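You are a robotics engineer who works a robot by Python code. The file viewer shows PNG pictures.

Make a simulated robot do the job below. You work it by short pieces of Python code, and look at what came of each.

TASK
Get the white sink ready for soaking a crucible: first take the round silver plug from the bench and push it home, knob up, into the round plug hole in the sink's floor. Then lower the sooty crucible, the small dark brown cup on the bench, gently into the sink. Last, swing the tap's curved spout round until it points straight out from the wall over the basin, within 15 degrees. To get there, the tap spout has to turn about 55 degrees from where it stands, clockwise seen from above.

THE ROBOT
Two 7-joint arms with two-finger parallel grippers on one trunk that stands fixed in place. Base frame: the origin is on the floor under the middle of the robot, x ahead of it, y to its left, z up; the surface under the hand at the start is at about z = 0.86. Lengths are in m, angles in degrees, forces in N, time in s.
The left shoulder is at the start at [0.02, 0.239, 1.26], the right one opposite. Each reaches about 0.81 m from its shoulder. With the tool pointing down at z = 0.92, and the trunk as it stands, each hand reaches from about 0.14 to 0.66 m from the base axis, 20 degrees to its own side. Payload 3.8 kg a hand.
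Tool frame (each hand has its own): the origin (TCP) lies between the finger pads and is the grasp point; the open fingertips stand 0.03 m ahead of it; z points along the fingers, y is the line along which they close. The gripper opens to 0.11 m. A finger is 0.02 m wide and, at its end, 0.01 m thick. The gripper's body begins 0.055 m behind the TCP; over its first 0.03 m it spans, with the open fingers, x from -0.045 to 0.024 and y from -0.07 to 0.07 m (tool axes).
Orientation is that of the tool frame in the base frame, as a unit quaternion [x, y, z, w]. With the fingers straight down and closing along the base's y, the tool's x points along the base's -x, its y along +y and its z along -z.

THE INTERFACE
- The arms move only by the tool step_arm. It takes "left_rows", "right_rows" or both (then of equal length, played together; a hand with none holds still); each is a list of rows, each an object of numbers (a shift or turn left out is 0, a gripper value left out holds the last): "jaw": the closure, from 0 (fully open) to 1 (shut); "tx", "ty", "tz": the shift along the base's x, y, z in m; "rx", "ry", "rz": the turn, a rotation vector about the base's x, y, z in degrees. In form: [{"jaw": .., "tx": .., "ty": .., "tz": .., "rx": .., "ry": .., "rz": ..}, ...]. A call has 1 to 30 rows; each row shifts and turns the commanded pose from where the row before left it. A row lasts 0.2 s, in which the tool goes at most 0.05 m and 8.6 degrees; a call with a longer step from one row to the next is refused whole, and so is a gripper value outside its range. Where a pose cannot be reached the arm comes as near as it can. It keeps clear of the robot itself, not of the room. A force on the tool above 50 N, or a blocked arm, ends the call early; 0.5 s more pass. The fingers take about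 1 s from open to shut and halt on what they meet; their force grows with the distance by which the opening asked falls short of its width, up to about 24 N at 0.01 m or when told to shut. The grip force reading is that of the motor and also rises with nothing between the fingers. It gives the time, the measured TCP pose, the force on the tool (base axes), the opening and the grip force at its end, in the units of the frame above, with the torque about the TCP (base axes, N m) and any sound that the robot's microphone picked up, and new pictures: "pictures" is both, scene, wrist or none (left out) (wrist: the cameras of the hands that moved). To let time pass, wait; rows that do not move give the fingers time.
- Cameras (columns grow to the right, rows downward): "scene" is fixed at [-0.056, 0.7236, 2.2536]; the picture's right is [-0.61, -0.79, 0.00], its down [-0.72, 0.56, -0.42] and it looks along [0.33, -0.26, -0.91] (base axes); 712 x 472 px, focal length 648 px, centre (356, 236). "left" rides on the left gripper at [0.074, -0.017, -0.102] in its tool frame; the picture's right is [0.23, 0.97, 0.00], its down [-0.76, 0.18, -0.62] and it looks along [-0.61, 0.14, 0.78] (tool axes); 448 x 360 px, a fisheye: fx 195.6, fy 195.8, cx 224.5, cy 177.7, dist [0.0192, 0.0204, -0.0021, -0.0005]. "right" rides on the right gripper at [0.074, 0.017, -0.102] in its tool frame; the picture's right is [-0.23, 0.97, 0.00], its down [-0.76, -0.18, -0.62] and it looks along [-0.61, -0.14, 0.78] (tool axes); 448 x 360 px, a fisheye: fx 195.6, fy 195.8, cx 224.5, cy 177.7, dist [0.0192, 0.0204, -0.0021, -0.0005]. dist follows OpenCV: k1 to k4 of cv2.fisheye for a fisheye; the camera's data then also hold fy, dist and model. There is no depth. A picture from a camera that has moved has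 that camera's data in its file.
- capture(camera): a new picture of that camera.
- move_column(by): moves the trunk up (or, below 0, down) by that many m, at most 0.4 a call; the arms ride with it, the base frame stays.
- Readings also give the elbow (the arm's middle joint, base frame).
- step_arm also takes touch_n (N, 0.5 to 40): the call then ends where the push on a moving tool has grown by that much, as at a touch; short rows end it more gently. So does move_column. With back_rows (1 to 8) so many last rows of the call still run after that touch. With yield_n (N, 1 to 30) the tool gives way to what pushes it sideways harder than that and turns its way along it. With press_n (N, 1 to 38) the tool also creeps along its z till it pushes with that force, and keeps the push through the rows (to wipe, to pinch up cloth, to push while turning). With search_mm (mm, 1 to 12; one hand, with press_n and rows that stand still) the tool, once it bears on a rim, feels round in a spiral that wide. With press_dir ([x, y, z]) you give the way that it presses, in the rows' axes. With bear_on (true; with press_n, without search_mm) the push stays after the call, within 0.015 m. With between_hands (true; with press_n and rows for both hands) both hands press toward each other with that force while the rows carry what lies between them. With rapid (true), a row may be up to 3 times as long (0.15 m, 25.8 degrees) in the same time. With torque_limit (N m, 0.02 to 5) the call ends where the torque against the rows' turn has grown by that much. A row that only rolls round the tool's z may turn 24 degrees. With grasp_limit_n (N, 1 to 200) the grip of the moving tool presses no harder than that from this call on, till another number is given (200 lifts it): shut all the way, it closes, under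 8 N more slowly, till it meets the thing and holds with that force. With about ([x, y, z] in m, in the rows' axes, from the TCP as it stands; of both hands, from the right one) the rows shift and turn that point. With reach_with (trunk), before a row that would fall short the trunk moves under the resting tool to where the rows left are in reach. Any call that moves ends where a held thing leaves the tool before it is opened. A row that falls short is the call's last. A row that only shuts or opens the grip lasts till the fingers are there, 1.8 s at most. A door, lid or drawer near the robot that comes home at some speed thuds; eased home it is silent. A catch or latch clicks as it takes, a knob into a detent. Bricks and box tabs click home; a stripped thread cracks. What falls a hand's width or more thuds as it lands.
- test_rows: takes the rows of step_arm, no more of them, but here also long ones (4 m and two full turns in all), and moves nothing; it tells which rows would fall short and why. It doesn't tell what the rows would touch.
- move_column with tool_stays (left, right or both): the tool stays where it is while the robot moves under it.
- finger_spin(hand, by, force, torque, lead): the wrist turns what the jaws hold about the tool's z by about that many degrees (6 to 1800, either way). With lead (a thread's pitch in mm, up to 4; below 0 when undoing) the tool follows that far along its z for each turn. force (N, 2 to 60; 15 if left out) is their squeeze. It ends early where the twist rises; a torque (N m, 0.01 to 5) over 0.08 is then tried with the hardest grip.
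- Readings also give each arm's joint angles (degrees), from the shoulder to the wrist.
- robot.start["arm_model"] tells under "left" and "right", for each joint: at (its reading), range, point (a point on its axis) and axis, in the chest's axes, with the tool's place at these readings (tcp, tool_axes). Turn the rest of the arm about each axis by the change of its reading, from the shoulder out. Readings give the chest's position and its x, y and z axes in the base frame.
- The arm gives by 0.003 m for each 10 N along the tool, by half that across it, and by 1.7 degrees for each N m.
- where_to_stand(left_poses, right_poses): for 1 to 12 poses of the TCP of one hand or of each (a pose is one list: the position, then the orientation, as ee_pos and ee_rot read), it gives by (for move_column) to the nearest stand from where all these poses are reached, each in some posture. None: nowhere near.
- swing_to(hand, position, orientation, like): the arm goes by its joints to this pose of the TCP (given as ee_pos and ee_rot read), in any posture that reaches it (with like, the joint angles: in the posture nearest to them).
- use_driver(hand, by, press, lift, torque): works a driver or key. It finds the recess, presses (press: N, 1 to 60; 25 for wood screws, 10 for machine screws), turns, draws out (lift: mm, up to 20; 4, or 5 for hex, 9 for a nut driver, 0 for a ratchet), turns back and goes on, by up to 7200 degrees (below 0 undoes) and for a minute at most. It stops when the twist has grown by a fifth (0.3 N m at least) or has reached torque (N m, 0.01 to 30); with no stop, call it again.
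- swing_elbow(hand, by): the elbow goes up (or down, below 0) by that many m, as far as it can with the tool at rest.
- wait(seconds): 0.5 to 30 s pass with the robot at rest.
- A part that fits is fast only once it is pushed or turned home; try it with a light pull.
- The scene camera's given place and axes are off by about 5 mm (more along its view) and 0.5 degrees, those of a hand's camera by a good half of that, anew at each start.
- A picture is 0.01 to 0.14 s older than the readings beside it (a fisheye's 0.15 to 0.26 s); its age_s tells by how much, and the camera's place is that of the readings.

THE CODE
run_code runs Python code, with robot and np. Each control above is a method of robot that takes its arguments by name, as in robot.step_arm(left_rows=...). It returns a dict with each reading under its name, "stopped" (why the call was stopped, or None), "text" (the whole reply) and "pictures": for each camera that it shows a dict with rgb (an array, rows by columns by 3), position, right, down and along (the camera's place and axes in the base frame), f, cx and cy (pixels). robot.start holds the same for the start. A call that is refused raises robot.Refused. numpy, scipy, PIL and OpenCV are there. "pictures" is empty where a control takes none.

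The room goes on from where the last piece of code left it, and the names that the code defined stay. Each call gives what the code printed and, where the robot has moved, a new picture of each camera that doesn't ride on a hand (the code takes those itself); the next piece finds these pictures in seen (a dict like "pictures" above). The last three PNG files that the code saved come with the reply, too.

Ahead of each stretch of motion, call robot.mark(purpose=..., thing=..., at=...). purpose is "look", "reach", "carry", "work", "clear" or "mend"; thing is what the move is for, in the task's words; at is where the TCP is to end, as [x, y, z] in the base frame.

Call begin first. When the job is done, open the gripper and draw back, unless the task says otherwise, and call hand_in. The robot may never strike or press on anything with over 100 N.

Request:
begin()

```text
The code runs in /workdir/runs/start0.
time: 0.0
left_ee_pos: [0.3372, 0.4816, 1.3222]
left_ee_rot: [0.0, 1.0, 0.0, 0.0]
left_force: [-0.8, 0.1, 0.3]
left_torque: [0.0, -0.02, 0.02]
left_gripper_width: 0.11
left_grasp_force: 0.0
left_joint angles: [-0.9, 119.8, 18.3, 92.6, 121.5, -103.5, 11.6]
left_elbow: [0.0511, 0.5138, 1.4288]
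right_ee_pos: [0.4209, 0.0186, 1.2552]
right_ee_rot: [0.0, 1.0, 0.0, 0.0]
right_force: [-0.5, 0.9, 0.0]
right_torque: [0.02, -0.01, -0.02]
right_gripper_width: 0.1099
right_grasp_force: 0.1
right_joint angles: [100.8, 5.9, -70.6, 80.6, -82.0, 111.7, -101.9]
right_elbow: [0.3363, -0.2434, 1.3292]
trunk travel left (down, up): [-0.356, 0.214]
chest position: [0.0001, -0.0012, 1.2593]
chest axes: [[1.0, 0.0, 0.0], [0.0, 1.0, 0.0], [0.0, 0.0, 1.0]]
at 0 s; pictures: scene
```

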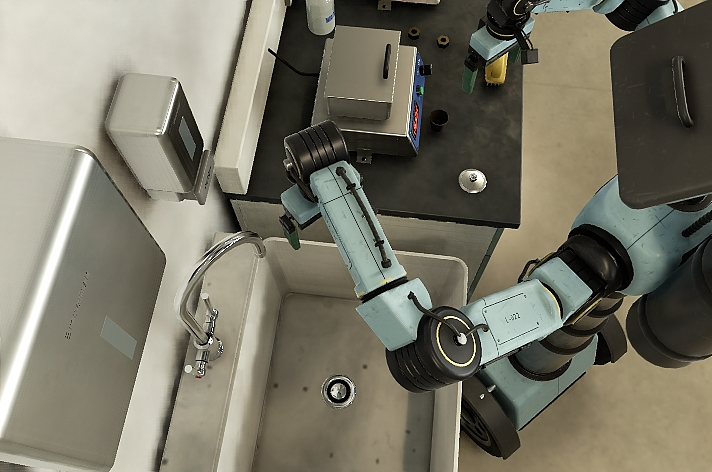

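```python
from PIL import Image
import cv2
print(robot.start.keys())
print(robot.start['arm_model'])
P={}
for c in ['scene','left','right']:
    r=robot.capture(camera=c)
    p=r['pictures'][c]; P[c]=p
    print(c,{k:v for k,v in p.items() if k!='rgb'})
    Image.fromarray(p['rgb']).resize((p['rgb'].shape[1]*2,p['rgb'].shape[0]*2),Image.LANCZOS).save(c+'.png')
```

```text
dict_keys(['stopped', 'text', 'time', 'left_ee_pos', 'left_ee_rot', 'left_force', 'left_torque', 'left_gripper_width', 'left_grasp_force', 'left_joint angles', 'left_elbow', 'right_ee_pos', 'right_ee_rot', 'right_force', 'right_torque', 'right_gripper_width', 'right_grasp_force', 'right_joint angles', 'right_elbow', 'trunk travel left (down, up)', 'chest position', 'chest axes', 'pictures', 'arm_model'])
{'left': {'at': [-0.92, 119.83, 18.27, 92.6, 121.54, -103.51, 11.61], 'range': [[-66.0, 170.0], [-23.0, 147.0], [-147.0, 147.0], [2.0, 144.0], [-164.0, 164.0], [-115.0, 115.0], [-172.0, 172.0]], 'point': [[0.02, 0.1698, 0.0], [0.02, 0.2388, 0.0], [0.0208, 0.3227, 0.0481], [0.0508, 0.5139, 0.168], [0.143, 0.5207, 0.2053], [0.3357, 0.4812, 0.2526], [0.3358, 0.4812, 0.1976]], 'axis': [[0.0, -1.0, 0.0], [0.9999, 0.0, -0.016], [-0.008, -0.8675, -0.4974], [0.3003, 0.4724, -0.8286], [-0.9525, 0.1952, -0.2339], [-0.2008, -0.9796, 0.0], [-0.0002, 0.0, 1.0]], 'slides': [False, False, False, False, False, False, False], 'tcp': [0.3358, 0.4812, 0.0626], 'tool_axes': [[-1.0, -0.0005, -0.0002], [-0.0005, 1.0, 0.0], [0.0002, 0.0, -1.0]]}, 'right': {'at': [100.85, 5.93, -70.6, 80.64, -82.03, 111.73, -101.9], 'range': [[-66.0, 170.0], [-23.0, 147.0], [-147.0, 147.0], [2.0, 144.0], [-164.0, 164.0], [-115.0, 115.0], [-172.0, 172.0]], 'point': [[0.02, -0.1698, 0.0], [0.02, -0.2388, 0.0], [0.1145, -0.2488, 0.0181], [0.3359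, -0.2443, 0.0705], [0.3825, -0.1653, 0.1096], [0.4213, 0.0186, 0.1846], [0.4213, 0.0186, 0.1296]], 'axis': [[0.0, -1.0, 0.0], [0.1882, 0.0, -0.9821], [0.9769, -0.1032, 0.1872], [-0.2112, -0.3303, 0.9199], [0.1915, 0.9089, 0.3703], [-0.9785, 0.2062, 0.0], [0.0, 0.0001, -1.0]], 'slides': [False, False, False, False, False, False, False], 'tcp': [0.4213, 0.0186, -0.0054], 'tool_axes': [[-1.0, -0.0001, 0.0], [-0.0001, 1.0, 0.0001], [0.0, 0.0001, -1.0]]}}
scene {'position': array([-0.056 ,  0.7236,  2.2536]), 'right': array([-0.6125, -0.7904,  0.    ]), 'down': array([-0.7179,  0.5563, -0.4186]), 'along': array([ 0.3309, -0.2564, -0.9082]), 'f': 648.4, 'cx': 356.0, 'cy': 236.0, 'age_s': 0.059}
left {'position': array([0.2616, 0.464 , 1.4247]), 'right': array([-2.283e-01,  9.736e-01, -3.000e-04]), 'down': array([0.761 , 0.1786, 0.6238]), 'along': array([ 0.6073,  0.1422, -0.7816]), 'f': 195.6, 'cx': 224.5, 'cy': 177.7, 'fy': 195.8, 'dist': array([ 0.0192,  0.0204, -0.0021, -0.0005]), 'model': 'fisheye', 'age_s': 0.174}
right {'position': array([0.3468, 0.0341, 1.3572]), 'right': array([ 2.267e-01,  9.740e-01, -1.000e-04]), 'down': array([ 0.7617, -0.1773,  0.6232]), 'along': array([ 0.6069, -0.1414, -0.7821]), 'f': 195.6, 'cx': 224.5, 'cy': 177.7, 'fy': 195.8, 'dist': array([ 0.0192,  0.0204, -0.0021, -0.0005]), 'model': 'fisheye', 'age_s': 0.19}
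at 0 s; pictures: scene.png, left.png, right.png
```

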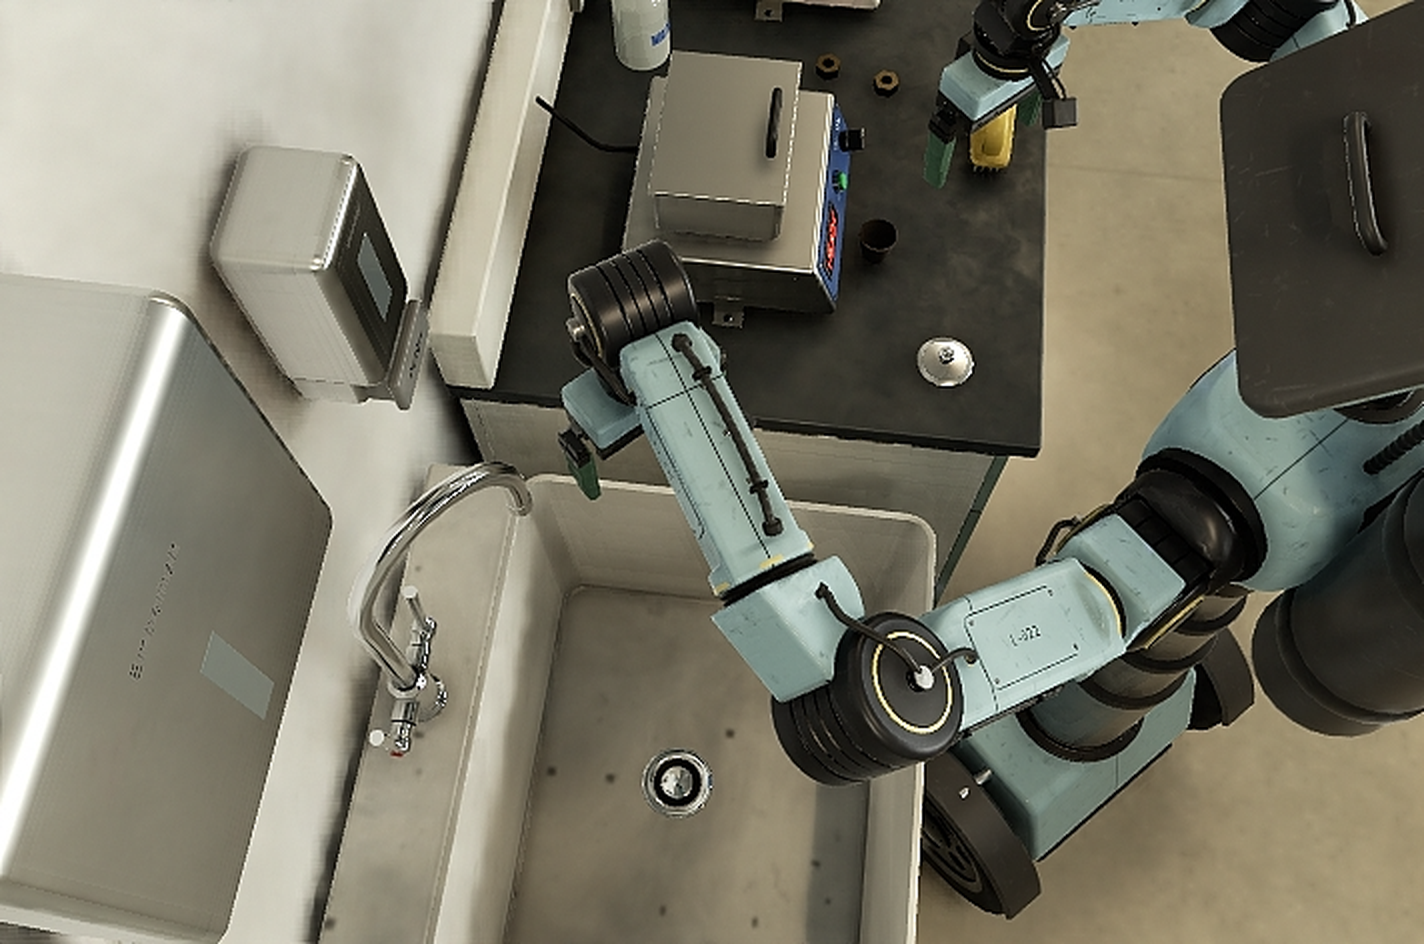

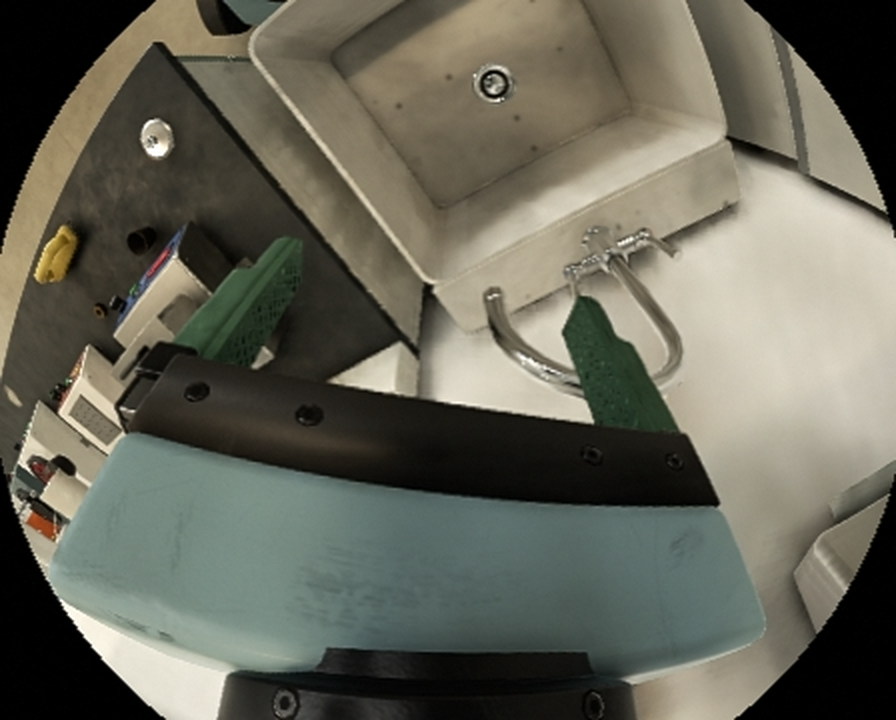

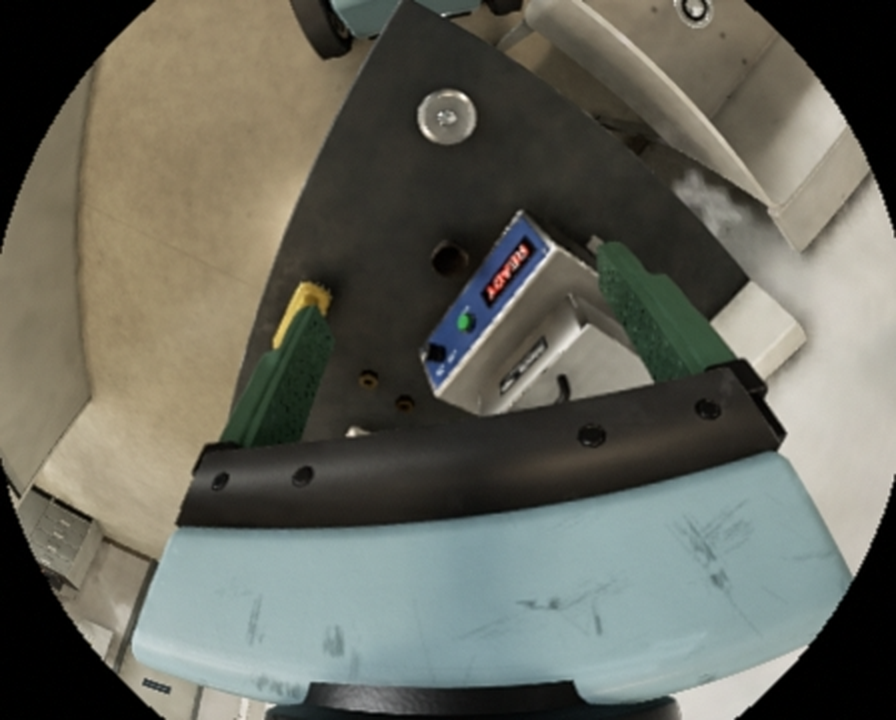

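```python
from scipy.spatial.transform import Rotation as R
from scipy.optimize import least_squares
np.set_printoptions(precision=4,suppress=True)
def ray(p,u,v):
    if p.get('model')=='fisheye':
        K=np.array([[p['f'],0,p['cx']],[0,p['fy'],p['cy']],[0,0,1]])
        xd=np.array([(u-p['cx'])/p['f'],(v-p['cy'])/p['fy']]); td=np.linalg.norm(xd); k=p['dist']
        t=td
        for i in range(30):
            t=t-(t*(1+k[0]*t**2+k[1]*t**4+k[2]*t**6+k[3]*t**8)-td)/(1+3*k[0]*t**2+5*k[1]*t**4+7*k[2]*t**6+9*k[3]*t**8)
        c=np.array([*(xd/max(td,1e-9)*np.sin(t)),np.cos(t)])
    else:
        c=np.array([(u-p['cx'])/p['f'],(v-p['cy'])/p['f'],1.])
    d=c[0]*np.array(p['right'])+c[1]*np.array(p['down'])+c[2]*np.array(p['along'])
    return np.array(p['position']),d/np.linalg.norm(d)
def proj(p,X):
    X=np.atleast_2d(X)-p['position']
    c=np.stack([X@p['right'],X@p['down'],X@p['along']],1)
    if p.get('model')=='fisheye':
        r=np.hypot(c[:,0],c[:,1]); t=np.arctan2(r,c[:,2]); k=p['dist']
        td=t*(1+k[0]*t**2+k[1]*t**4+k[2]*t**6+k[3]*t**8)
        o=np.stack([p['cx']+p['f']*td*c[:,0]/r,p['cy']+p['fy']*td*c[:,1]/r],1)
    else:
        o=np.stack([p['cx']+p['f']*c[:,0]/c[:,2],p['cy']+p['f']*c[:,1]/c[:,2]],1)
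    return o.squeeze()
def onz(p,u,v,z):
    o,d=ray(p,u,v); return o+d*(z-o[2])/d[2]
def tri(*obs):
    A=np.zeros((3,3));b=np.zeros(3);rs=[ray(*o) for o in obs]
    for o,d in rs:
        M=np.eye(3)-np.outer(d,d);A+=M;b+=M@o
    X=np.linalg.solve(A,b)
    return X,[round(float(np.linalg.norm(np.cross(X-o,d))),4) for o,d in rs]
def crop(p,u0,v0,u1,v1,s,name,marks=None,grid=10):
    from PIL import ImageDraw
    im=Image.fromarray(p['rgb']).crop((u0,v0,u1,v1)).resize(((u1-u0)*s,(v1-v0)*s),Image.BICUBIC)
    dr=ImageDraw.Draw(im)
    for u in range((u0//grid+1)*grid,u1,grid):
        x=(u-u0+.5)*s; dr.line([x,0,x,6],fill='red'); dr.text((x-8,8),str(u),fill='red')
    for v in range((v0//grid+1)*grid,v1,grid):
        y=(v-v0+.5)*s; dr.line([0,y,6,y],fill='red'); dr.text((8,y-5),str(v),fill='red')
    if marks is not None:
        for u,v in np.atleast_2d(marks):
            x=(u-u0+.5)*s;y=(v-v0+.5)*s; dr.ellipse([x-1.5,y-1.5,x+1.5,y+1.5],fill='lime')
    if name: im.save(name)
    return im
def side(ims,name):
    W=sum(i.width for i in ims);H=max(i.height for i in ims)
    o=Image.new('RGB',(W,H));x=0
    for i in ims: o.paste(i,(x,0));x+=i.width
    o.save(name)
S,L,Rr=P['scene'],P['left'],P['right']
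side([crop(S,450,158,496,204,11,None),crop(L,55,46,101,92,11,None),crop(Rr,200,35,246,81,11,None)],'a.png')
side([crop(S,416,98,462,144,11,None),crop(L,48,98,94,144,11,None),crop(Rr,202,106,248,152,11,None)],'b.png')
side([crop(S,315,368,361,414,11,None),crop(L,224,18,270,64,11,None),crop(Rr,324,0,370,46,11,None)],'c.png')
print(tri((S,472.5,180.5),(L,78,69),(Rr,223,58)))
print(tri((S,338.5,391),(L,246.5,41.5),(Rr,346.5,3)))
print(tri((S,439,117),(L,68,120),(Rr,225,130)))
```

```text
(array([0.381 , 0.0241, 0.8764]), [0.0088, 0.0064, 0.0035])
(array([0.2323, 0.5488, 0.5616]), [0.0075, 0.0041, 0.0035])
(array([ 0.5515, -0.0134,  0.909 ]), [0.013, 0.0087, 0.0046])
at 0 s; pictures: a.png, b.png, c.png
```

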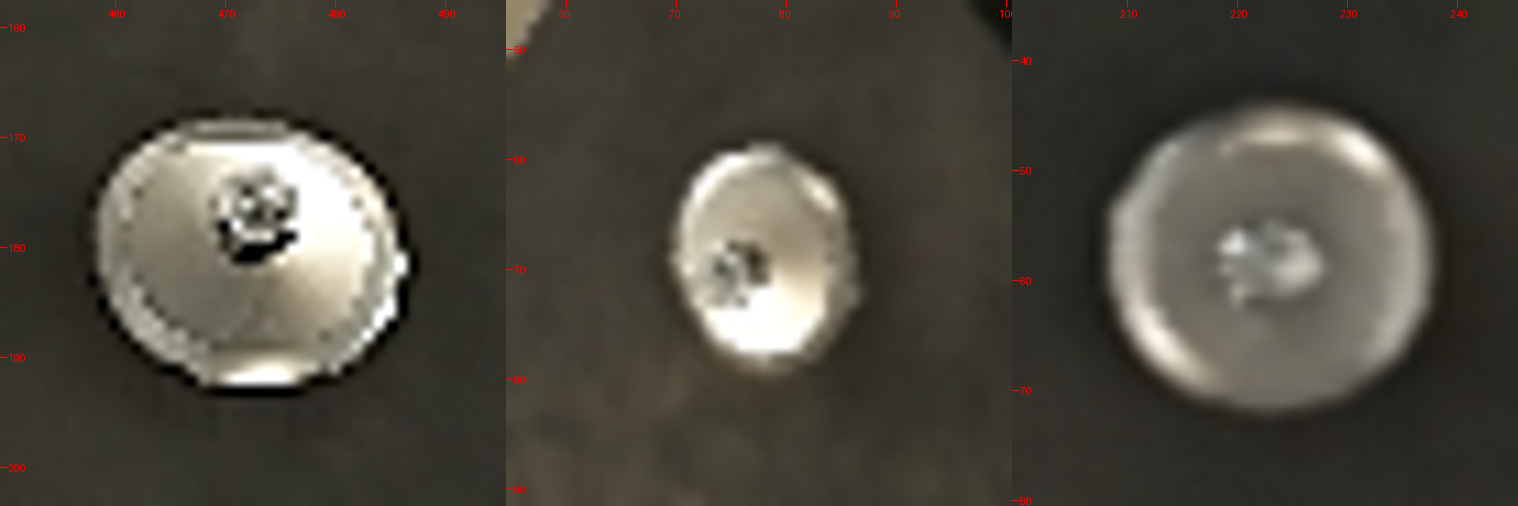

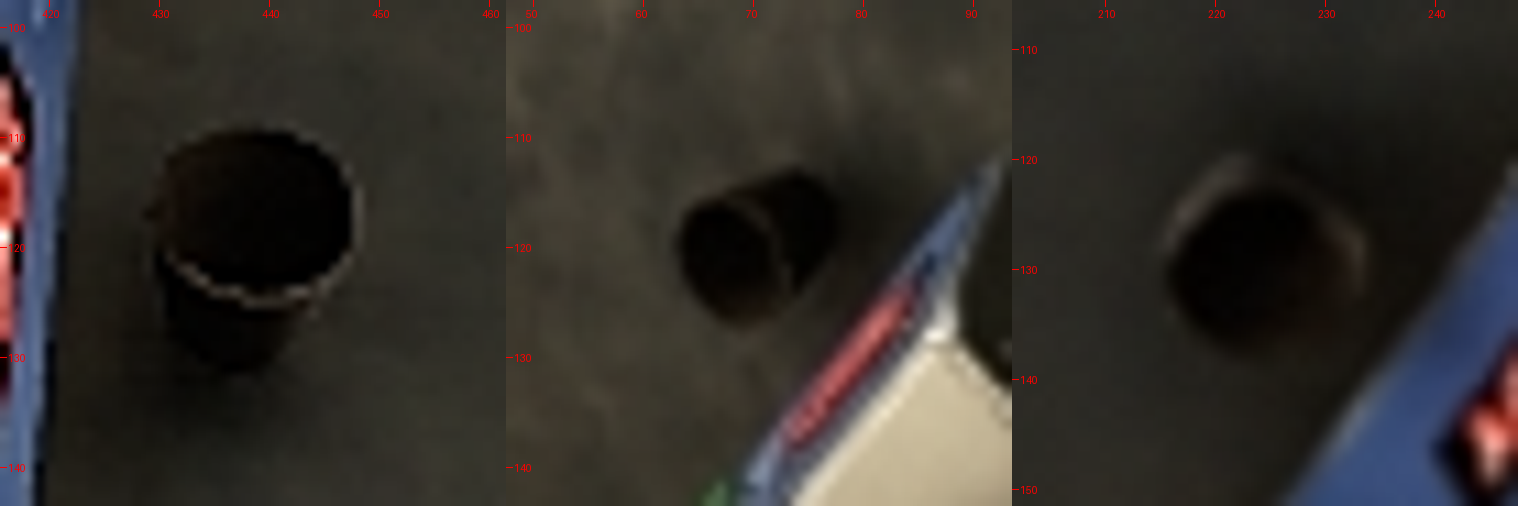

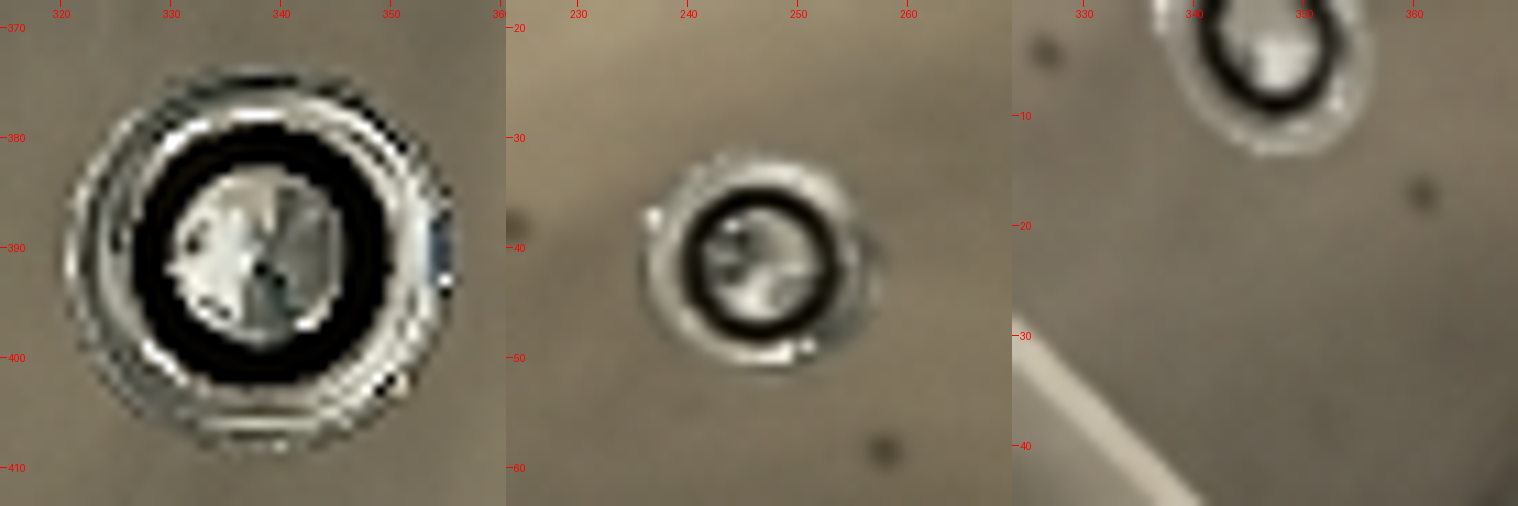

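```python
crop(S,150,200,520,472,4,'a.png',grid=20)
crop(L,60,0,400,240,4,'b.png',grid=20)
crop(Rr,130,0,448,230,4,'c.png',grid=20)
```

```text
at 0 s; pictures: a.png, b.png, c.png
```

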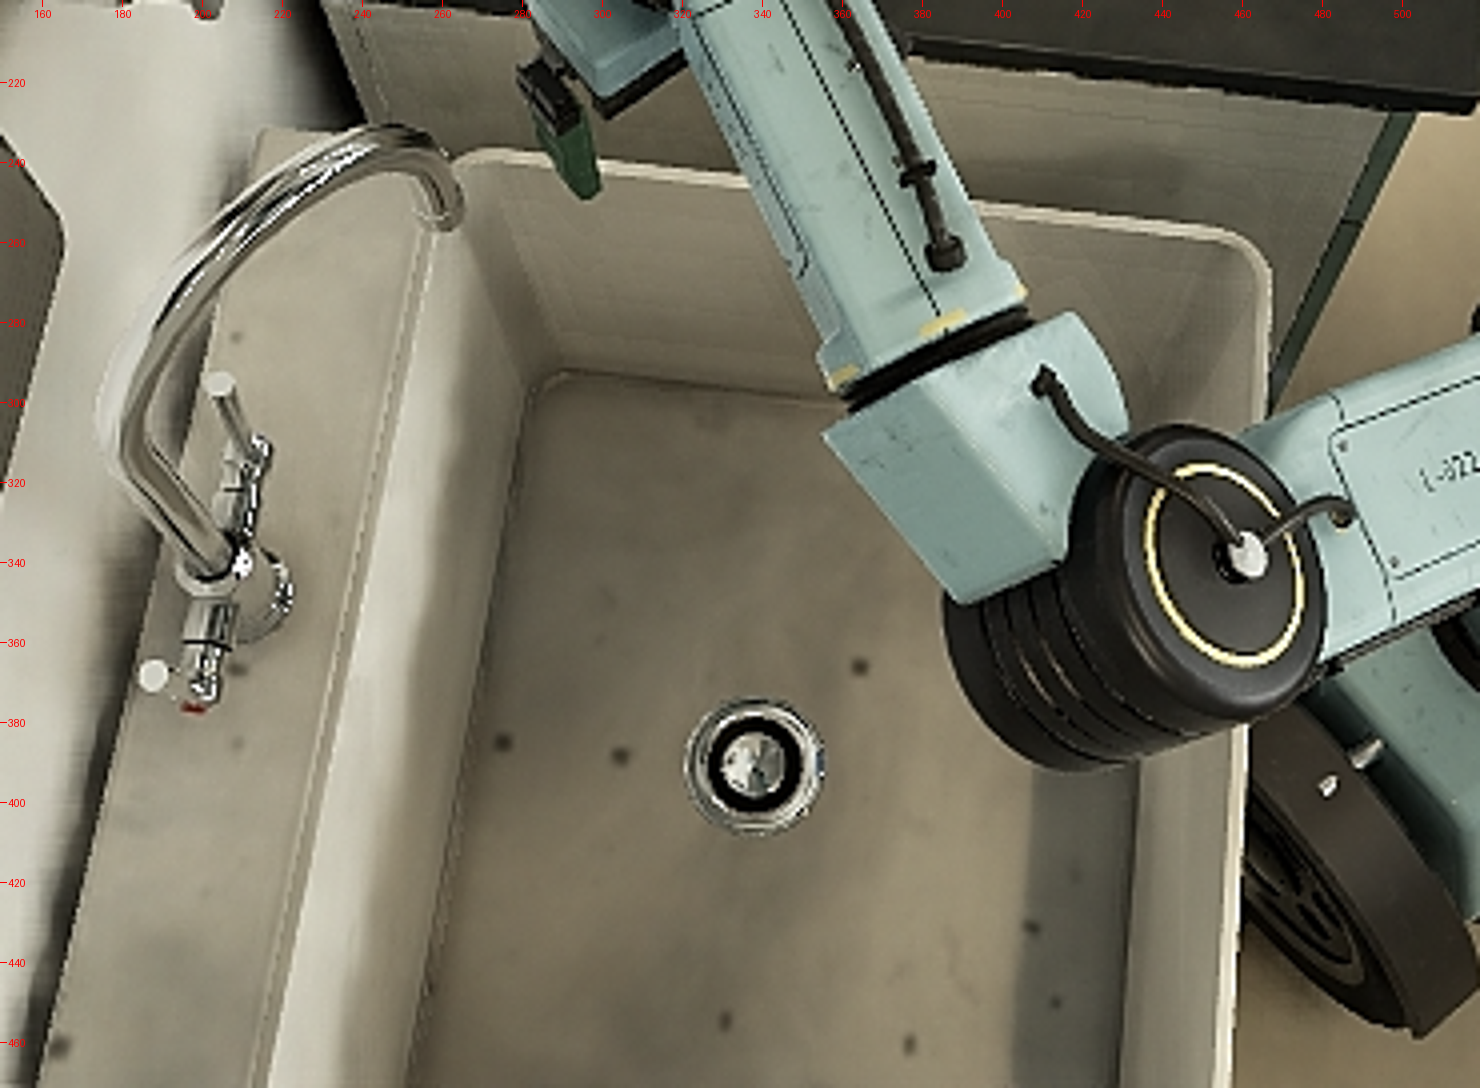

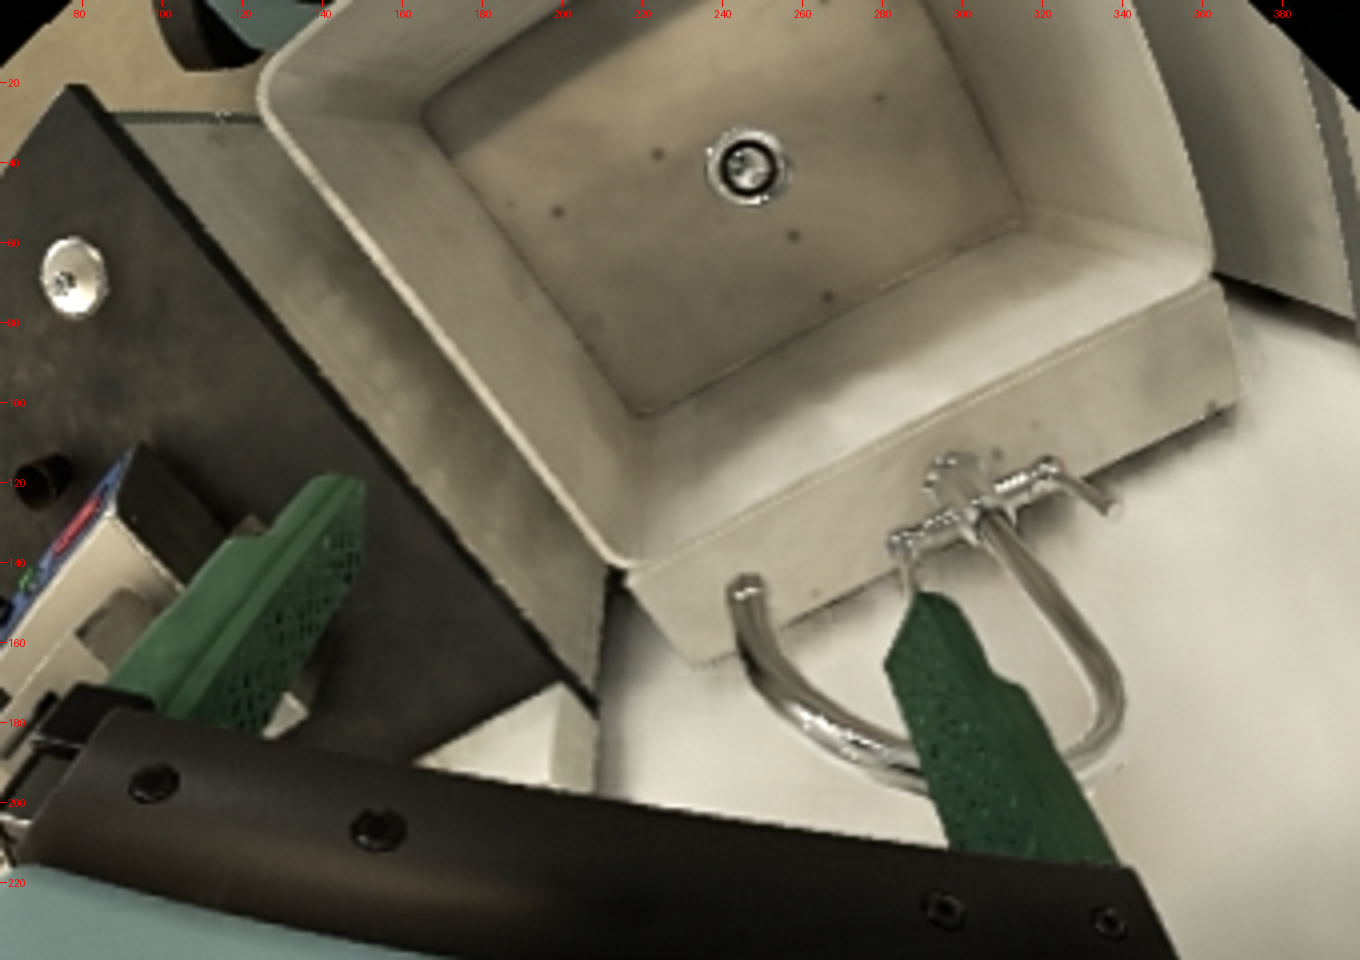

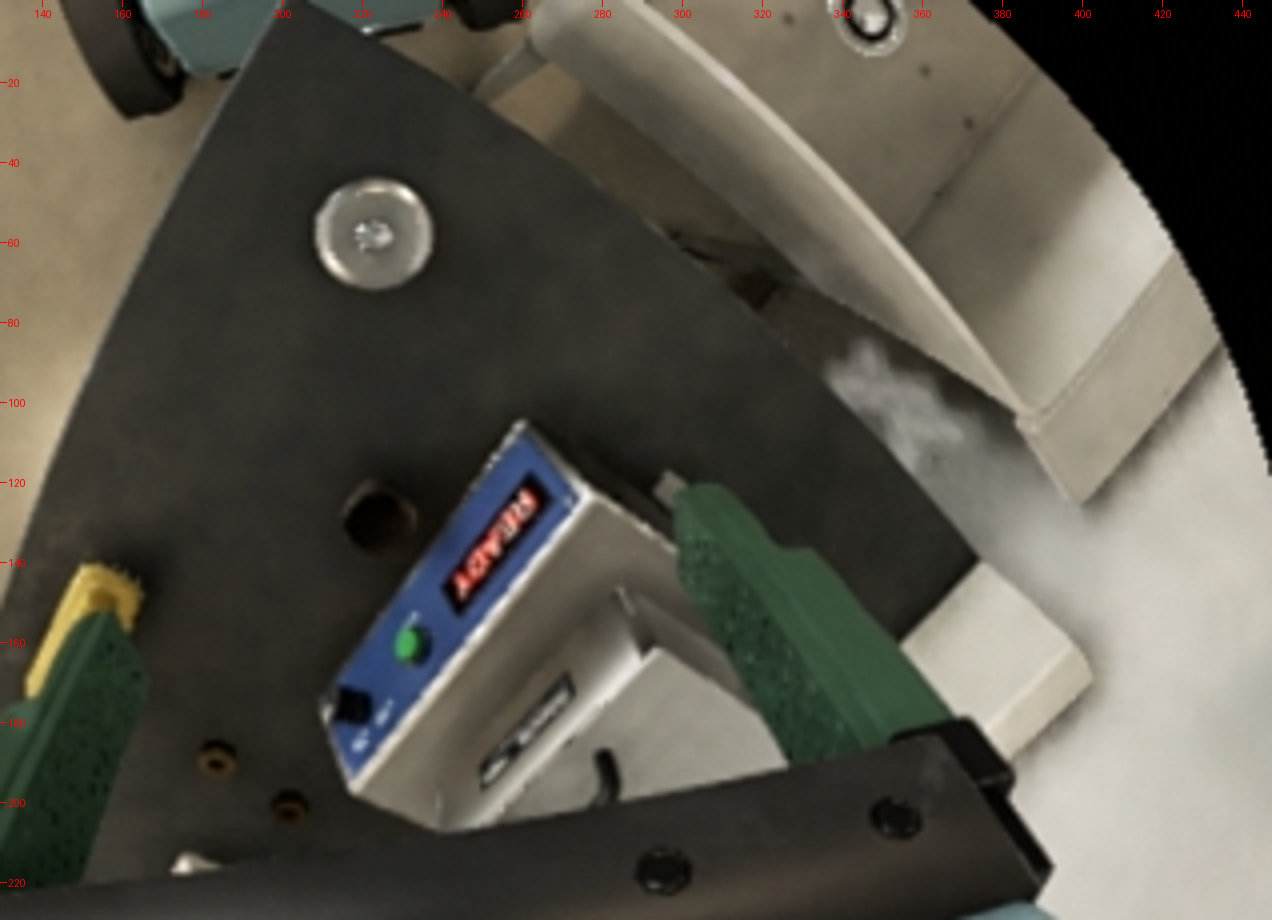

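```python
F={'A':dict(S=(364.5,366),L=(224,38),R=(326.7,4.3)),
'B':dict(S=(304.5,388.5),L=(258,58.5),R=(360.7,17.2)),
'C':dict(S=(275.3,385),L=(266.5,73.8),R=(371.7,30.3)),
'D':dict(S=(331,454.8),L=(279.5,24)),
'hole':dict(S=(338.2,390.7),L=(246.7,41.5),R=(347,2.8)),
'ledge':dict(S=(214,232),L=(233.8,166.3),R=(400.3,125.8)),
'benchc':dict(S=(520.3,223.3),L=(77,20.8)),
'green':dict(S=(420.5,90),L=(66,144.5),R=(231.2,160.8)),
'nut1':dict(S=(443,40.5),R=(183.7,190)),
'nut2':dict(S=(413.5,32.5),R=(201.7,201)),
'knob':dict(S=(472.8,176.5),L=(75.6,70.2),R=(222.8,58.3)),
'disc':dict(S=(472.3,180.3),L=(78.1,68.8),R=(223,57.8)),
'cruc':dict(S=(438.7,116.8),L=(68.3,121.5),R=(224.5,129)),
'appc':dict(S=(406,135),L=(88,128),R=(276.3,120.8)),
}
cams0=dict(S=S,L=L,R=Rr)
def adj(p,x):
    q=dict(p);Q=R.from_rotvec(x[3:6])
    q['position']=np.array(p['position'])+x[:3]
    for k in['right','down','along']:q[k]=Q.apply(p[k])
    return q
names=list(F)
X0=np.array([tri(*[(cams0[c],*uv) for c,uv in F[n].items()])[0] for n in names])
def res(x):
    cs={c:adj(cams0[c],x[6*i:6*i+6]) for i,c in enumerate('SLR')}
    X=x[18:].reshape(-1,3);r=[]
    for n,Xi in zip(names,X):
        for c,uv in F[n].items(): r+=list((proj(cs[c],Xi)-uv)/0.5)
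    sg=np.array([.005,.005,.008]+[np.radians(.5)]*3+([.003]*3+[np.radians(.3)]*3)*2)
    return np.r_[r,x[:18]/sg]
o=least_squares(res,np.r_[np.zeros(18),X0.ravel()],loss='soft_l1')
print(o.cost,o.x[:18].reshape(3,6))
for n,Xi in zip(names,o.x[18:].reshape(-1,3)):print(n,Xi)
S1,L1,R1=[adj(cams0[c],o.x[6*i:6*i+6]) for i,c in enumerate('SLR')]
xS=o.x[:6]
def s4(x,y):return(150+x/4-.5,200+y/4-.5)
def l4(x,y):return(60+x/4-.5,y/4-.5)
def r4(x,y):return(130+x/4-.5,y/4-.5)
print('spout tip',tri((S1,*s4(440,215)),(L1,*l4(747,588))))
print('spout base',tri((S1,*s4(208,565)),(L1,*l4(988,520))))
print('lever red',tri((S1,*s4(153,676)),(L1,*l4(1113,509))))
print('blue end',tri((S1,*s4(255,447)),(L1,*l4(898,543))))
print('red end',tri((S1,*s4(200,695)),(L1,*l4(1050,468))))
print('ledge front corner',tri((L1,*l4(628,572)),(R1,*r4(1020,425))))
print('floor corner',tri((S1,*s4(548,378)),(L1,*l4(643,416))))
print('app front low',tri((S1,417,148),(R1,*r4(522,422)),(L1,*l4(137,445))))
```

```text
9.455572186706487 [[-0.0024  0.0013 -0.0125  0.0006  0.0061 -0.0028]
 [-0.0006  0.0001  0.0021  0.0039  0.0003 -0.0014]
 [ 0.0015 -0.0006 -0.0008 -0.0027  0.0008  0.0006]]
A [0.2357 0.4601 0.5463]
B [0.2855 0.6192 0.5436]
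C [0.3395 0.674  0.5452]
D [0.1123 0.6638 0.5453]
hole [0.227  0.5539 0.547 ]
ledge [0.6495 0.5913 0.8537]
benchc [ 0.2257 -0.0019  0.8393]
green [ 0.6227 -0.0134  0.9357]
nut1 [ 0.7396 -0.1985  0.8766]
nut2 [ 0.8163 -0.1609  0.864 ]
knob [0.3793 0.0208 0.876 ]
disc [0.378  0.021  0.8612]
cruc [ 0.5496 -0.0144  0.9003]
appc [0.5341 0.1087 0.9521]
spout tip (array([0.4594, 0.5627, 1.0426]), [0.0016, 0.0016])
spout base (array([0.4228, 0.754 , 0.9176]), [0.0009, 0.0009])
lever red (array([0.3672, 0.8033, 0.9832]), [0.0003, 0.0003])
blue end (array([0.4667, 0.6994, 0.9036]), [0.0001, 0.0001])
red end (array([0.3729, 0.7947, 0.9006]), [0.0007, 0.0007])
ledge front corner (array([0.5761, 0.5117, 0.8376]), [0.0002, 0.0002])
floor corner (array([0.5213, 0.5083, 0.5601]), [0.001, 0.001])
app front low (array([0.513 , 0.0845, 0.8836]), [0.0085, 0.0033, 0.0056])
at 0 s; pictures: none, as the robot has not moved
```

```python
zr=0.845
for n,(x,y) in dict(a=(500,153),b=(740,183),c=(1000,210),d=(1220,235),e=(1265,290),f=(1240,740),g=(1222,1080),h=(420,280),i=(262,1080)).items():
    print(n,onz(S1,*s4(x,y),zr))
for n,(x,y) in dict(a=(600,548),d=(275,120),e=(270,70),far1=(1212,255),far2=(1137,10)).items():
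    print('L',n,onz(L1,*l4(x,y),zr))
for n,(x,y) in dict(a=(643,416),d=(422,118),far1=(1027,222)).items():
    print('Lfloor',n,onz(L1,*l4(x,y),0.548))
R0=R.from_quat([0,1,0,0])
def ori(yaw,tilt=0): return R.from_euler('z',yaw,degrees=True)*R.from_euler('y',-tilt,degrees=True)*R0
def pose(p,r): return [*map(float,p),*map(float,r.as_quat())]
print(ori(45,15).as_matrix())
for ps in [[pose([.378,.021,.89],ori(0))],[pose([.227,.554,.57],ori(0))],[pose([.55,-.014,.89],ori(45))],[pose([.55,-.014,.89],ori(45,12))],[pose([.27,.42,.58],ori(45,12))]]:
    print(robot.where_to_stand(left_poses=ps)['text'])
```

```text
a [0.5539 0.4859 0.845 ]
b [0.4516 0.3858 0.845 ]
c [0.3446 0.2761 0.845 ]
d [0.2537 0.185  0.845 ]
e [0.212  0.1873 0.845 ]
f [0.0276 0.371  0.845 ]
g [-0.0955  0.4929  0.845 ]
h [0.5162 0.5685 0.845 ]
i [0.2042 0.8776 0.845 ]
L a [0.5549 0.4839 0.845 ]
L d [0.2548 0.1868 0.845 ]
L e [0.2183 0.1784 0.845 ]
L far1 [0.1641 0.8923 0.845 ]
L far2 [0.0201 0.7558 0.845 ]
Lfloor a [0.526  0.5092 0.548 ]
Lfloor d [0.238 0.211 0.548]
Lfloor far1 [0.1816 0.8632 0.548 ]
[[-0.683  -0.7071  0.183 ]
 [-0.683   0.7071  0.183 ]
 [-0.2588  0.     -0.9659]]
by: 0.0
by: -0.2
by: None
by: -0.1
by: -0.1
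at 0 s; pictures: scene
```

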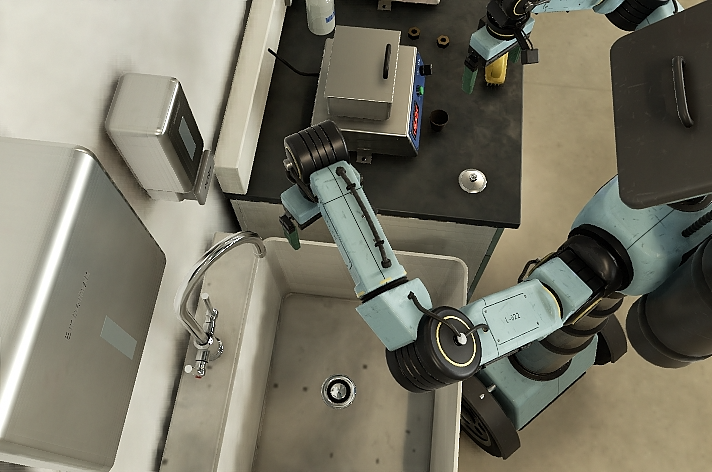

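```python
AM=robot.start['arm_model']
def fk(q,hand='left',chest=(0,0,1.26)):
    m=AM[hand];Q=R.identity();t=np.zeros(3);pts=[]
    for i in range(7):
        p=np.array(m['point'][i]);a=np.array(m['axis'][i]);a/=np.linalg.norm(a)
        pts.append(Q.apply(p)+t)
        Ri=R.from_rotvec(a*np.radians(q[i]-m['at'][i]))
        t=t+Q.apply(p-Ri.apply(p));Q=Q*Ri
    pts.append(Q.apply(m['tcp'])+t)
    return np.array(pts)+chest,Q*R.from_matrix(np.array(m['tool_axes']).T)
for e in [2,10,20,30,40,60,90]:
    q=list(AM['left']['at']);q[3]=e;pp,_=fk(q);print(e,np.linalg.norm(pp[5]-pp[1]))
for yaw,t in [(45,12),(45,20),(35,15),(30,20),(45,25)]:
    o_=ori(yaw,t);w=np.array([.55,-.014,.895])-0.19*o_.apply([0,0,1])
    print(yaw,t,np.linalg.norm(w-[.02,.239,1.08]),robot.where_to_stand(left_poses=[pose([.378,.021,.89],ori(0)),pose([.227,.554,.585],ori(0)),pose([.55,-.014,.89],o_),pose([.55,-.014,.97],o_),pose([.27,.42,.58],o_)])['text'])
state=dict(robot.start)
cmd={h:[np.array(state[h+'_ee_pos']),R.from_quat(state[h+'_ee_rot'])] for h in['left','right']}
def mkrows(p0,r0,ps,rs,jaws=None):
    rows=[]
    for i,(p,r) in enumerate(zip(ps,rs)):
        d=np.array(p)-p0;w=(r*r0.inv()).as_rotvec(degrees=True)
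        row=dict(zip(['tx','ty','tz','rx','ry','rz'],map(float,[*d,*w])))
        if jaws is not None and jaws[i] is not None: row['jaw']=float(jaws[i])
        rows.append(row);p0=np.array(p);r0=r
    return rows
def path(hand,wps,r1=None,n=10,jaw=None,blend=0.06,rspan=(0,1),start=None):
    p0,r0=start or cmd[hand]
    if r1 is None:r1=r0
    W=[p0]+[np.array(w,float) for w in wps];pts=[W[0]]
    for i in range(1,len(W)-1):
        a,b,c=W[i-1],W[i],W[i+1]
        la,lc=np.linalg.norm(a-b),np.linalg.norm(c-b)
        A=b+(a-b)/la*min(blend,la*.5);C=b+(c-b)/lc*min(blend,lc*.5)
        for t in np.linspace(0,1,15):pts.append((1-t)**2*A+2*t*(1-t)*b+t*t*C)
    pts.append(W[-1]);pts=np.array(pts)
    s=np.r_[0,np.cumsum(np.linalg.norm(np.diff(pts,axis=0),axis=1))]
    v=np.minimum(1,np.minimum(np.arange(n)+1,n-np.arange(n))/2.5);u=np.cumsum(v)/v.sum()
    ps=np.stack([np.interp(u*s[-1],s,pts[:,k]) for k in range(3)],1)
    dv=(r1*r0.inv()).as_rotvec();ur=np.clip((u-rspan[0])/(rspan[1]-rspan[0]),0,1)
    rs=[R.from_rotvec(dv*x)*r0 for x in ur]
    return mkrows(p0,r0,ps,rs,None if jaw is None else [jaw]*n)
rl=path('left',[[.378,.021,1.15]],ori(0),n=15,jaw=.5)
rr=path('right',[[.40,-.30,1.2552]],n=10)+[dict(tx=0)]*5
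print(robot.test_rows(left_rows=rl,right_rows=rr)['text'])
```

```text
2 0.6209201259529922
10 0.6227790636268076
20 0.6208431402076242
30 0.6141898400758132
40 0.6028700503237836
60 0.5666125197971817
90 0.48051396566222665
45 12 0.5753219482083807 by: None
45 20 0.5689613598852077 by: None
35 15 0.5647144334141274 by: -0.1
30 20 0.5531367038241038 by: -0.1
45 25 0.565742927558614 by: None
left hand would fall short: row 12, 13, 14, 15 (row 12: joint 1, 2 at its end (1 is at the shoulder); short by 0.009 m and 0.0 degrees; the last pose is in reach with the trunk moved by 0.1 m; with reach_with the robot looks for a place from which the rows are in reach)
at 0 s; pictures: scene
```

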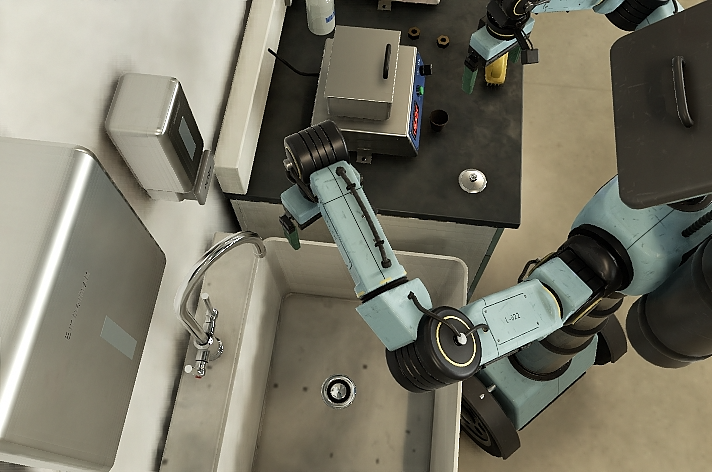

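```python
def test_seq(seq,rr_=True):
    p0,r0=cmd['left'];rows=mkrows(p0,r0,[s[0] for s in seq],[s[1] for s in seq])
    kw=dict(left_rows=rows)
    if rr_: kw['right_rows']=[dict(tx=-.02,ty=-.32)]+[dict(tx=0)]*(len(rows)-1)
    return robot.test_rows(**kw)['text']
print(test_seq([([.36,.25,1.15],ori(0)),([.378,.021,.98],ori(0)),([.378,.021,.895],ori(0)),([.378,.021,.97],ori(0)),([.227,.554,.95],ori(0)),([.227,.554,.65],ori(0)),([.227,.554,.585],ori(0))]))
print(test_seq([([.36,.25,1.15],ori(0)),([.5,.0,1.0],ori(35,15)),([.55,-.014,.895],ori(35,15))]))
rng=np.array(AM['left']['range'])
def ik(p,r,cz,q0,w=0.0,elb=None):
    def f(q):
        pp,Q=fk(q,chest=(0,0,cz))
        e=[(pp[-1]-p)*100,(Q*r.inv()).as_rotvec()*20,(q-q0)*1e-4]
        if elb is not None:e.append([(pp[3][2]-elb)*1])
        return np.concatenate(e)
    o=least_squares(f,np.clip(q0,rng[:,0]+1,rng[:,1]-1),bounds=(rng[:,0],rng[:,1]),max_nfev=60)
    pp,Q=fk(o.x,chest=(0,0,cz))
    return o.x,np.linalg.norm(pp[-1]-p),pp
qa=np.array(AM['left']['at']);qb=np.array([80,10,-60,60,-80,100,-90.]);qc=np.array([80,10,-60,60,100,-100,90.]);qd=np.array([80,10,60,60,80,100,90.]);qe=np.array([80,10,60,60,-100,-100,-90.])
for nm,p,r in [('plug',[.378,.021,.895],ori(0)),('hole',[.227,.554,.585],ori(0)),('cr',[.55,-.014,.895],ori(35,15)),('cr45',[.55,-.014,.895],ori(45,15))]:
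  for cz in[1.26,1.14]:
    for q0 in[qa,qb,qc,qd,qe]:
        q,e,pp=ik(np.array(p),r,cz,q0)
        if e<.003:print(nm,cz,q.round(0),round(e,4),'elbow',pp[3].round(3))
```

```text
left hand would fall short: row 2, 3, 4, 5 (row 2: joint 1, 2 at its end (1 is at the shoulder); short by 0.135 m and 0.0 degrees; another posture of the arm reaches the last pose; with reach_with the robot looks for a place from which the rows are in reach)
left hand would fall short: row 2, 3 (row 2: joint 1, 2 at its end (1 is at the shoulder); short by 0.184 m and 21.0 degrees; another posture of the arm reaches the last pose; with reach_with the robot looks for a place from which the rows are in reach)
plug 1.26 [  64.   18.  -90.   97. -116.   86.  -99.] 0.0 elbow [0.304 0.308 1.12 ]
plug 1.26 [ 56.  17. -81.  97.  58. -92.  77.] 0.0 elbow [0.286 0.306 1.089]
plug 1.26 [  12.  -23.  -18.   98.  -19. -115.   15.] 0.002 elbow [0.108 0.104 0.979]
plug 1.14 [  72.   18.  -79.  106. -106.   99.  -96.] 0.0 elbow [0.321 0.312 1.046]
plug 1.14 [  70.   18.  -77.  106.   73. -101.   84.] 0.0 elbow [0.319 0.31  1.037]
hole 1.26 [  7.  37. -21.  30.  62. -43. -34.] 0.0 elbow [0.082 0.424 1.002]
hole 1.26 [ 16.  44. -63.  30.  97. -33. -31.] 0.0 elbow [0.1   0.444 1.022]
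hole 1.26 [ 29.  18. 111.  30. 131.  47. 104.] 0.0 elbow [0.156 0.363 0.993]
hole 1.26 [ 23.  17.  88.  30. -29. -51. -69.] 0.0 elbow [0.136 0.359 0.983]
hole 1.14 [-14.  62. -23.  76.  66. -50.  -2.] 0.0 elbow [0.008 0.518 0.976]
hole 1.14 [  48.   72. -115.   77.  -90.   24. -172.] 0.0006 elbow [0.104 0.538 1.047]
hole 1.14 [ 23.  73. -81.  76.  83. -32.   5.] 0.0 elbow [0.072 0.539 1.03 ]
hole 1.14 [ 43.   3. 109.  76. 135.  69.  84.] 0.0 elbow [0.233 0.283 0.9  ]
hole 1.14 [ 28.   1.  88.  76. -28. -79. -82.] 0.0 elbow [0.171 0.271 0.856]
cr 1.26 [  71.   -6.  -92.   46. -119.   77.  -87.] 0.0 elbow [0.319 0.176 1.154]
cr 1.26 [ 66.  -6. -82.  47.  50. -81.  90.] 0.0 elbow [0.312 0.175 1.135]
cr 1.26 [ 47. -20. -26.  47.  -8. -90.  67.] 0.0 elbow [0.256 0.116 1.075]
cr 1.14 [  81.   -1.  -87.   59. -114.   90.  -84.] 0.0 elbow [0.338 0.202 1.092]
cr 1.14 [ 75.  -2. -76.  59.  55. -95.  93.] 0.0 elbow [0.333 0.198 1.066]
cr 1.14 [  53.  -20.  -26.   59.   -4. -109.   65.] 0.0 elbow [0.276 0.117 0.983]
cr45 1.26 [  71.   -9.  -92.   41. -119.   79.  -80.] 0.0 elbow [0.316 0.161 1.155]
cr45 1.26 [ 66.  -9. -80.  42.  49. -83.  98.] 0.0 elbow [0.309 0.16  1.137]
cr45 1.26 [ 49. -22. -22.  42. -12. -90.  76.] 0.0 elbow [0.259 0.105 1.087]
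cr45 1.14 [  81.   -3.  -87.   56. -114.   92.  -76.] 0.0 elbow [0.337 0.191 1.093]
cr45 1.14 [ 77.  -4. -79.  56.  58. -96. 102.] 0.0 elbow [0.333 0.188 1.074]
cr45 1.14 [  55.  -21.  -26.   56.   -4. -109.   75.] 0.0 elbow [0.279 0.113 0.992]
at 0 s; pictures: scene
```

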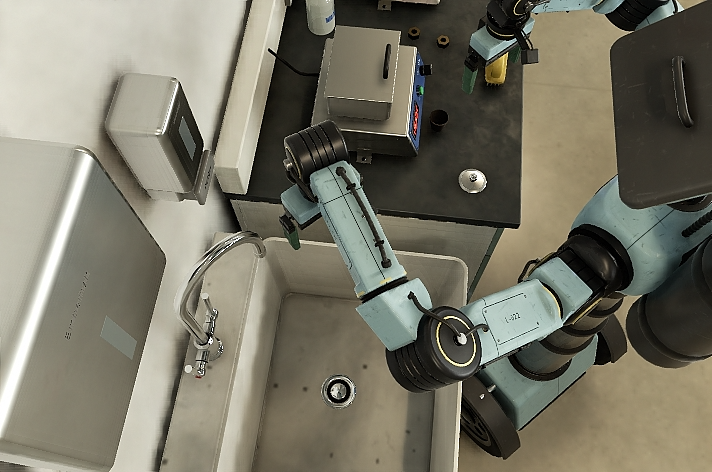

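```python
q1,e,pp=ik(np.array([.379,.021,.975]),ori(0),1.26,np.array([70,20,-90,100,75,-92,80.]))
print(q1,e)
for t in np.linspace(0,1,11):
    pp,Q=fk(qa+(q1-qa)*t);print(round(t,1),'tcp',pp[-1].round(3),'wrist',pp[5].round(3),'elb',pp[3].round(3),Q.apply([0,0,1]).round(2))
for mid in [[.33,.40,1.05],[.36,.3,1.03],[.42,.35,1.1],[.3,.3,1.0]]:
    print(mid,test_seq([(mid,ori(0)),([.379,.021,.975],ori(0)),([.379,.021,.895],ori(0))]))
```

```text
[ 72.5885  18.7275 -87.0621 103.556   73.358  -91.1805  84.228 ] 1.447287627818679e-09
0.0 tcp [0.336 0.481 1.323] wrist [0.336 0.481 1.513] elb [0.051 0.514 1.428] [ 0.  0. -1.]
0.1 tcp [0.324 0.519 1.26 ] wrist [0.326 0.537 1.449] elb [0.037 0.541 1.375] [-0.01 -0.1  -1.  ]
0.2 tcp [0.323 0.527 1.19 ] wrist [0.329 0.564 1.376] elb [0.036 0.557 1.318] [-0.03 -0.19 -0.98]
0.3 tcp [0.333 0.507 1.12 ] wrist [0.347 0.559 1.302] elb [0.05  0.561 1.261] [-0.07 -0.28 -0.96]
0.4 tcp [0.352 0.461 1.06 ] wrist [0.374 0.525 1.237] elb [0.078 0.554 1.21 ] [-0.12 -0.34 -0.93]
0.5 tcp [0.373 0.395 1.015] wrist [0.405 0.463 1.189] elb [0.116 0.534 1.169] [-0.17 -0.36 -0.92]
0.6 tcp [0.392 0.316 0.987] wrist [0.432 0.381 1.16 ] elb [0.161 0.505 1.141] [-0.21 -0.34 -0.91]
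0.7 tcp [0.403 0.233 0.973] wrist [0.446 0.287 1.15 ] elb [0.208 0.466 1.127] [-0.23 -0.29 -0.93]
0.8 tcp [0.404 0.152 0.97 ] wrist [0.443 0.19  1.152] elb [0.253 0.421 1.128] [-0.21 -0.2  -0.96]
0.9 tcp [0.395 0.08  0.972] wrist [0.419 0.099 1.16 ] elb [0.292 0.369 1.142] [-0.13 -0.1  -0.99]
1.0 tcp [0.379 0.021 0.975] wrist [0.379 0.021 1.165] elb [0.321 0.314 1.167] [-0.  0. -1.]
[0.33, 0.4, 1.05] left hand would fall short: row 2, 3 (row 2: joint 1, 2 at its end (1 is at the shoulder); short by 0.14 m and 0.0 degrees; another posture of the arm reaches the last pose; with reach_with the robot looks for a place from which the rows are in reach)
[0.36, 0.3, 1.03] left hand would fall short: row 2, 3 (row 2: joint 1, 2 at its end (1 is at the shoulder); short by 0.143 m and 0.0 degrees; another posture of the arm reaches the last pose; with reach_with the robot looks for a place from which the rows are in reach)
[0.42, 0.35, 1.1] left hand would fall short: row 2, 3 (row 2: joint 1, 2 at its end (1 is at the shoulder); short by 0.145 m and 0.0 degrees; another posture of the arm reaches the last pose; with reach_with the robot looks for a place from which the rows are in reach)
[0.3, 0.3, 1.0] left hand would fall short: row 2, 3 (row 2: joint 1, 2 at its end (1 is at the shoulder); short by 0.146 m and 0.0 degrees; another posture of the arm reaches the last pose; with reach_with the robot looks for a place from which the rows are in reach)
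at 0 s; pictures: scene
```

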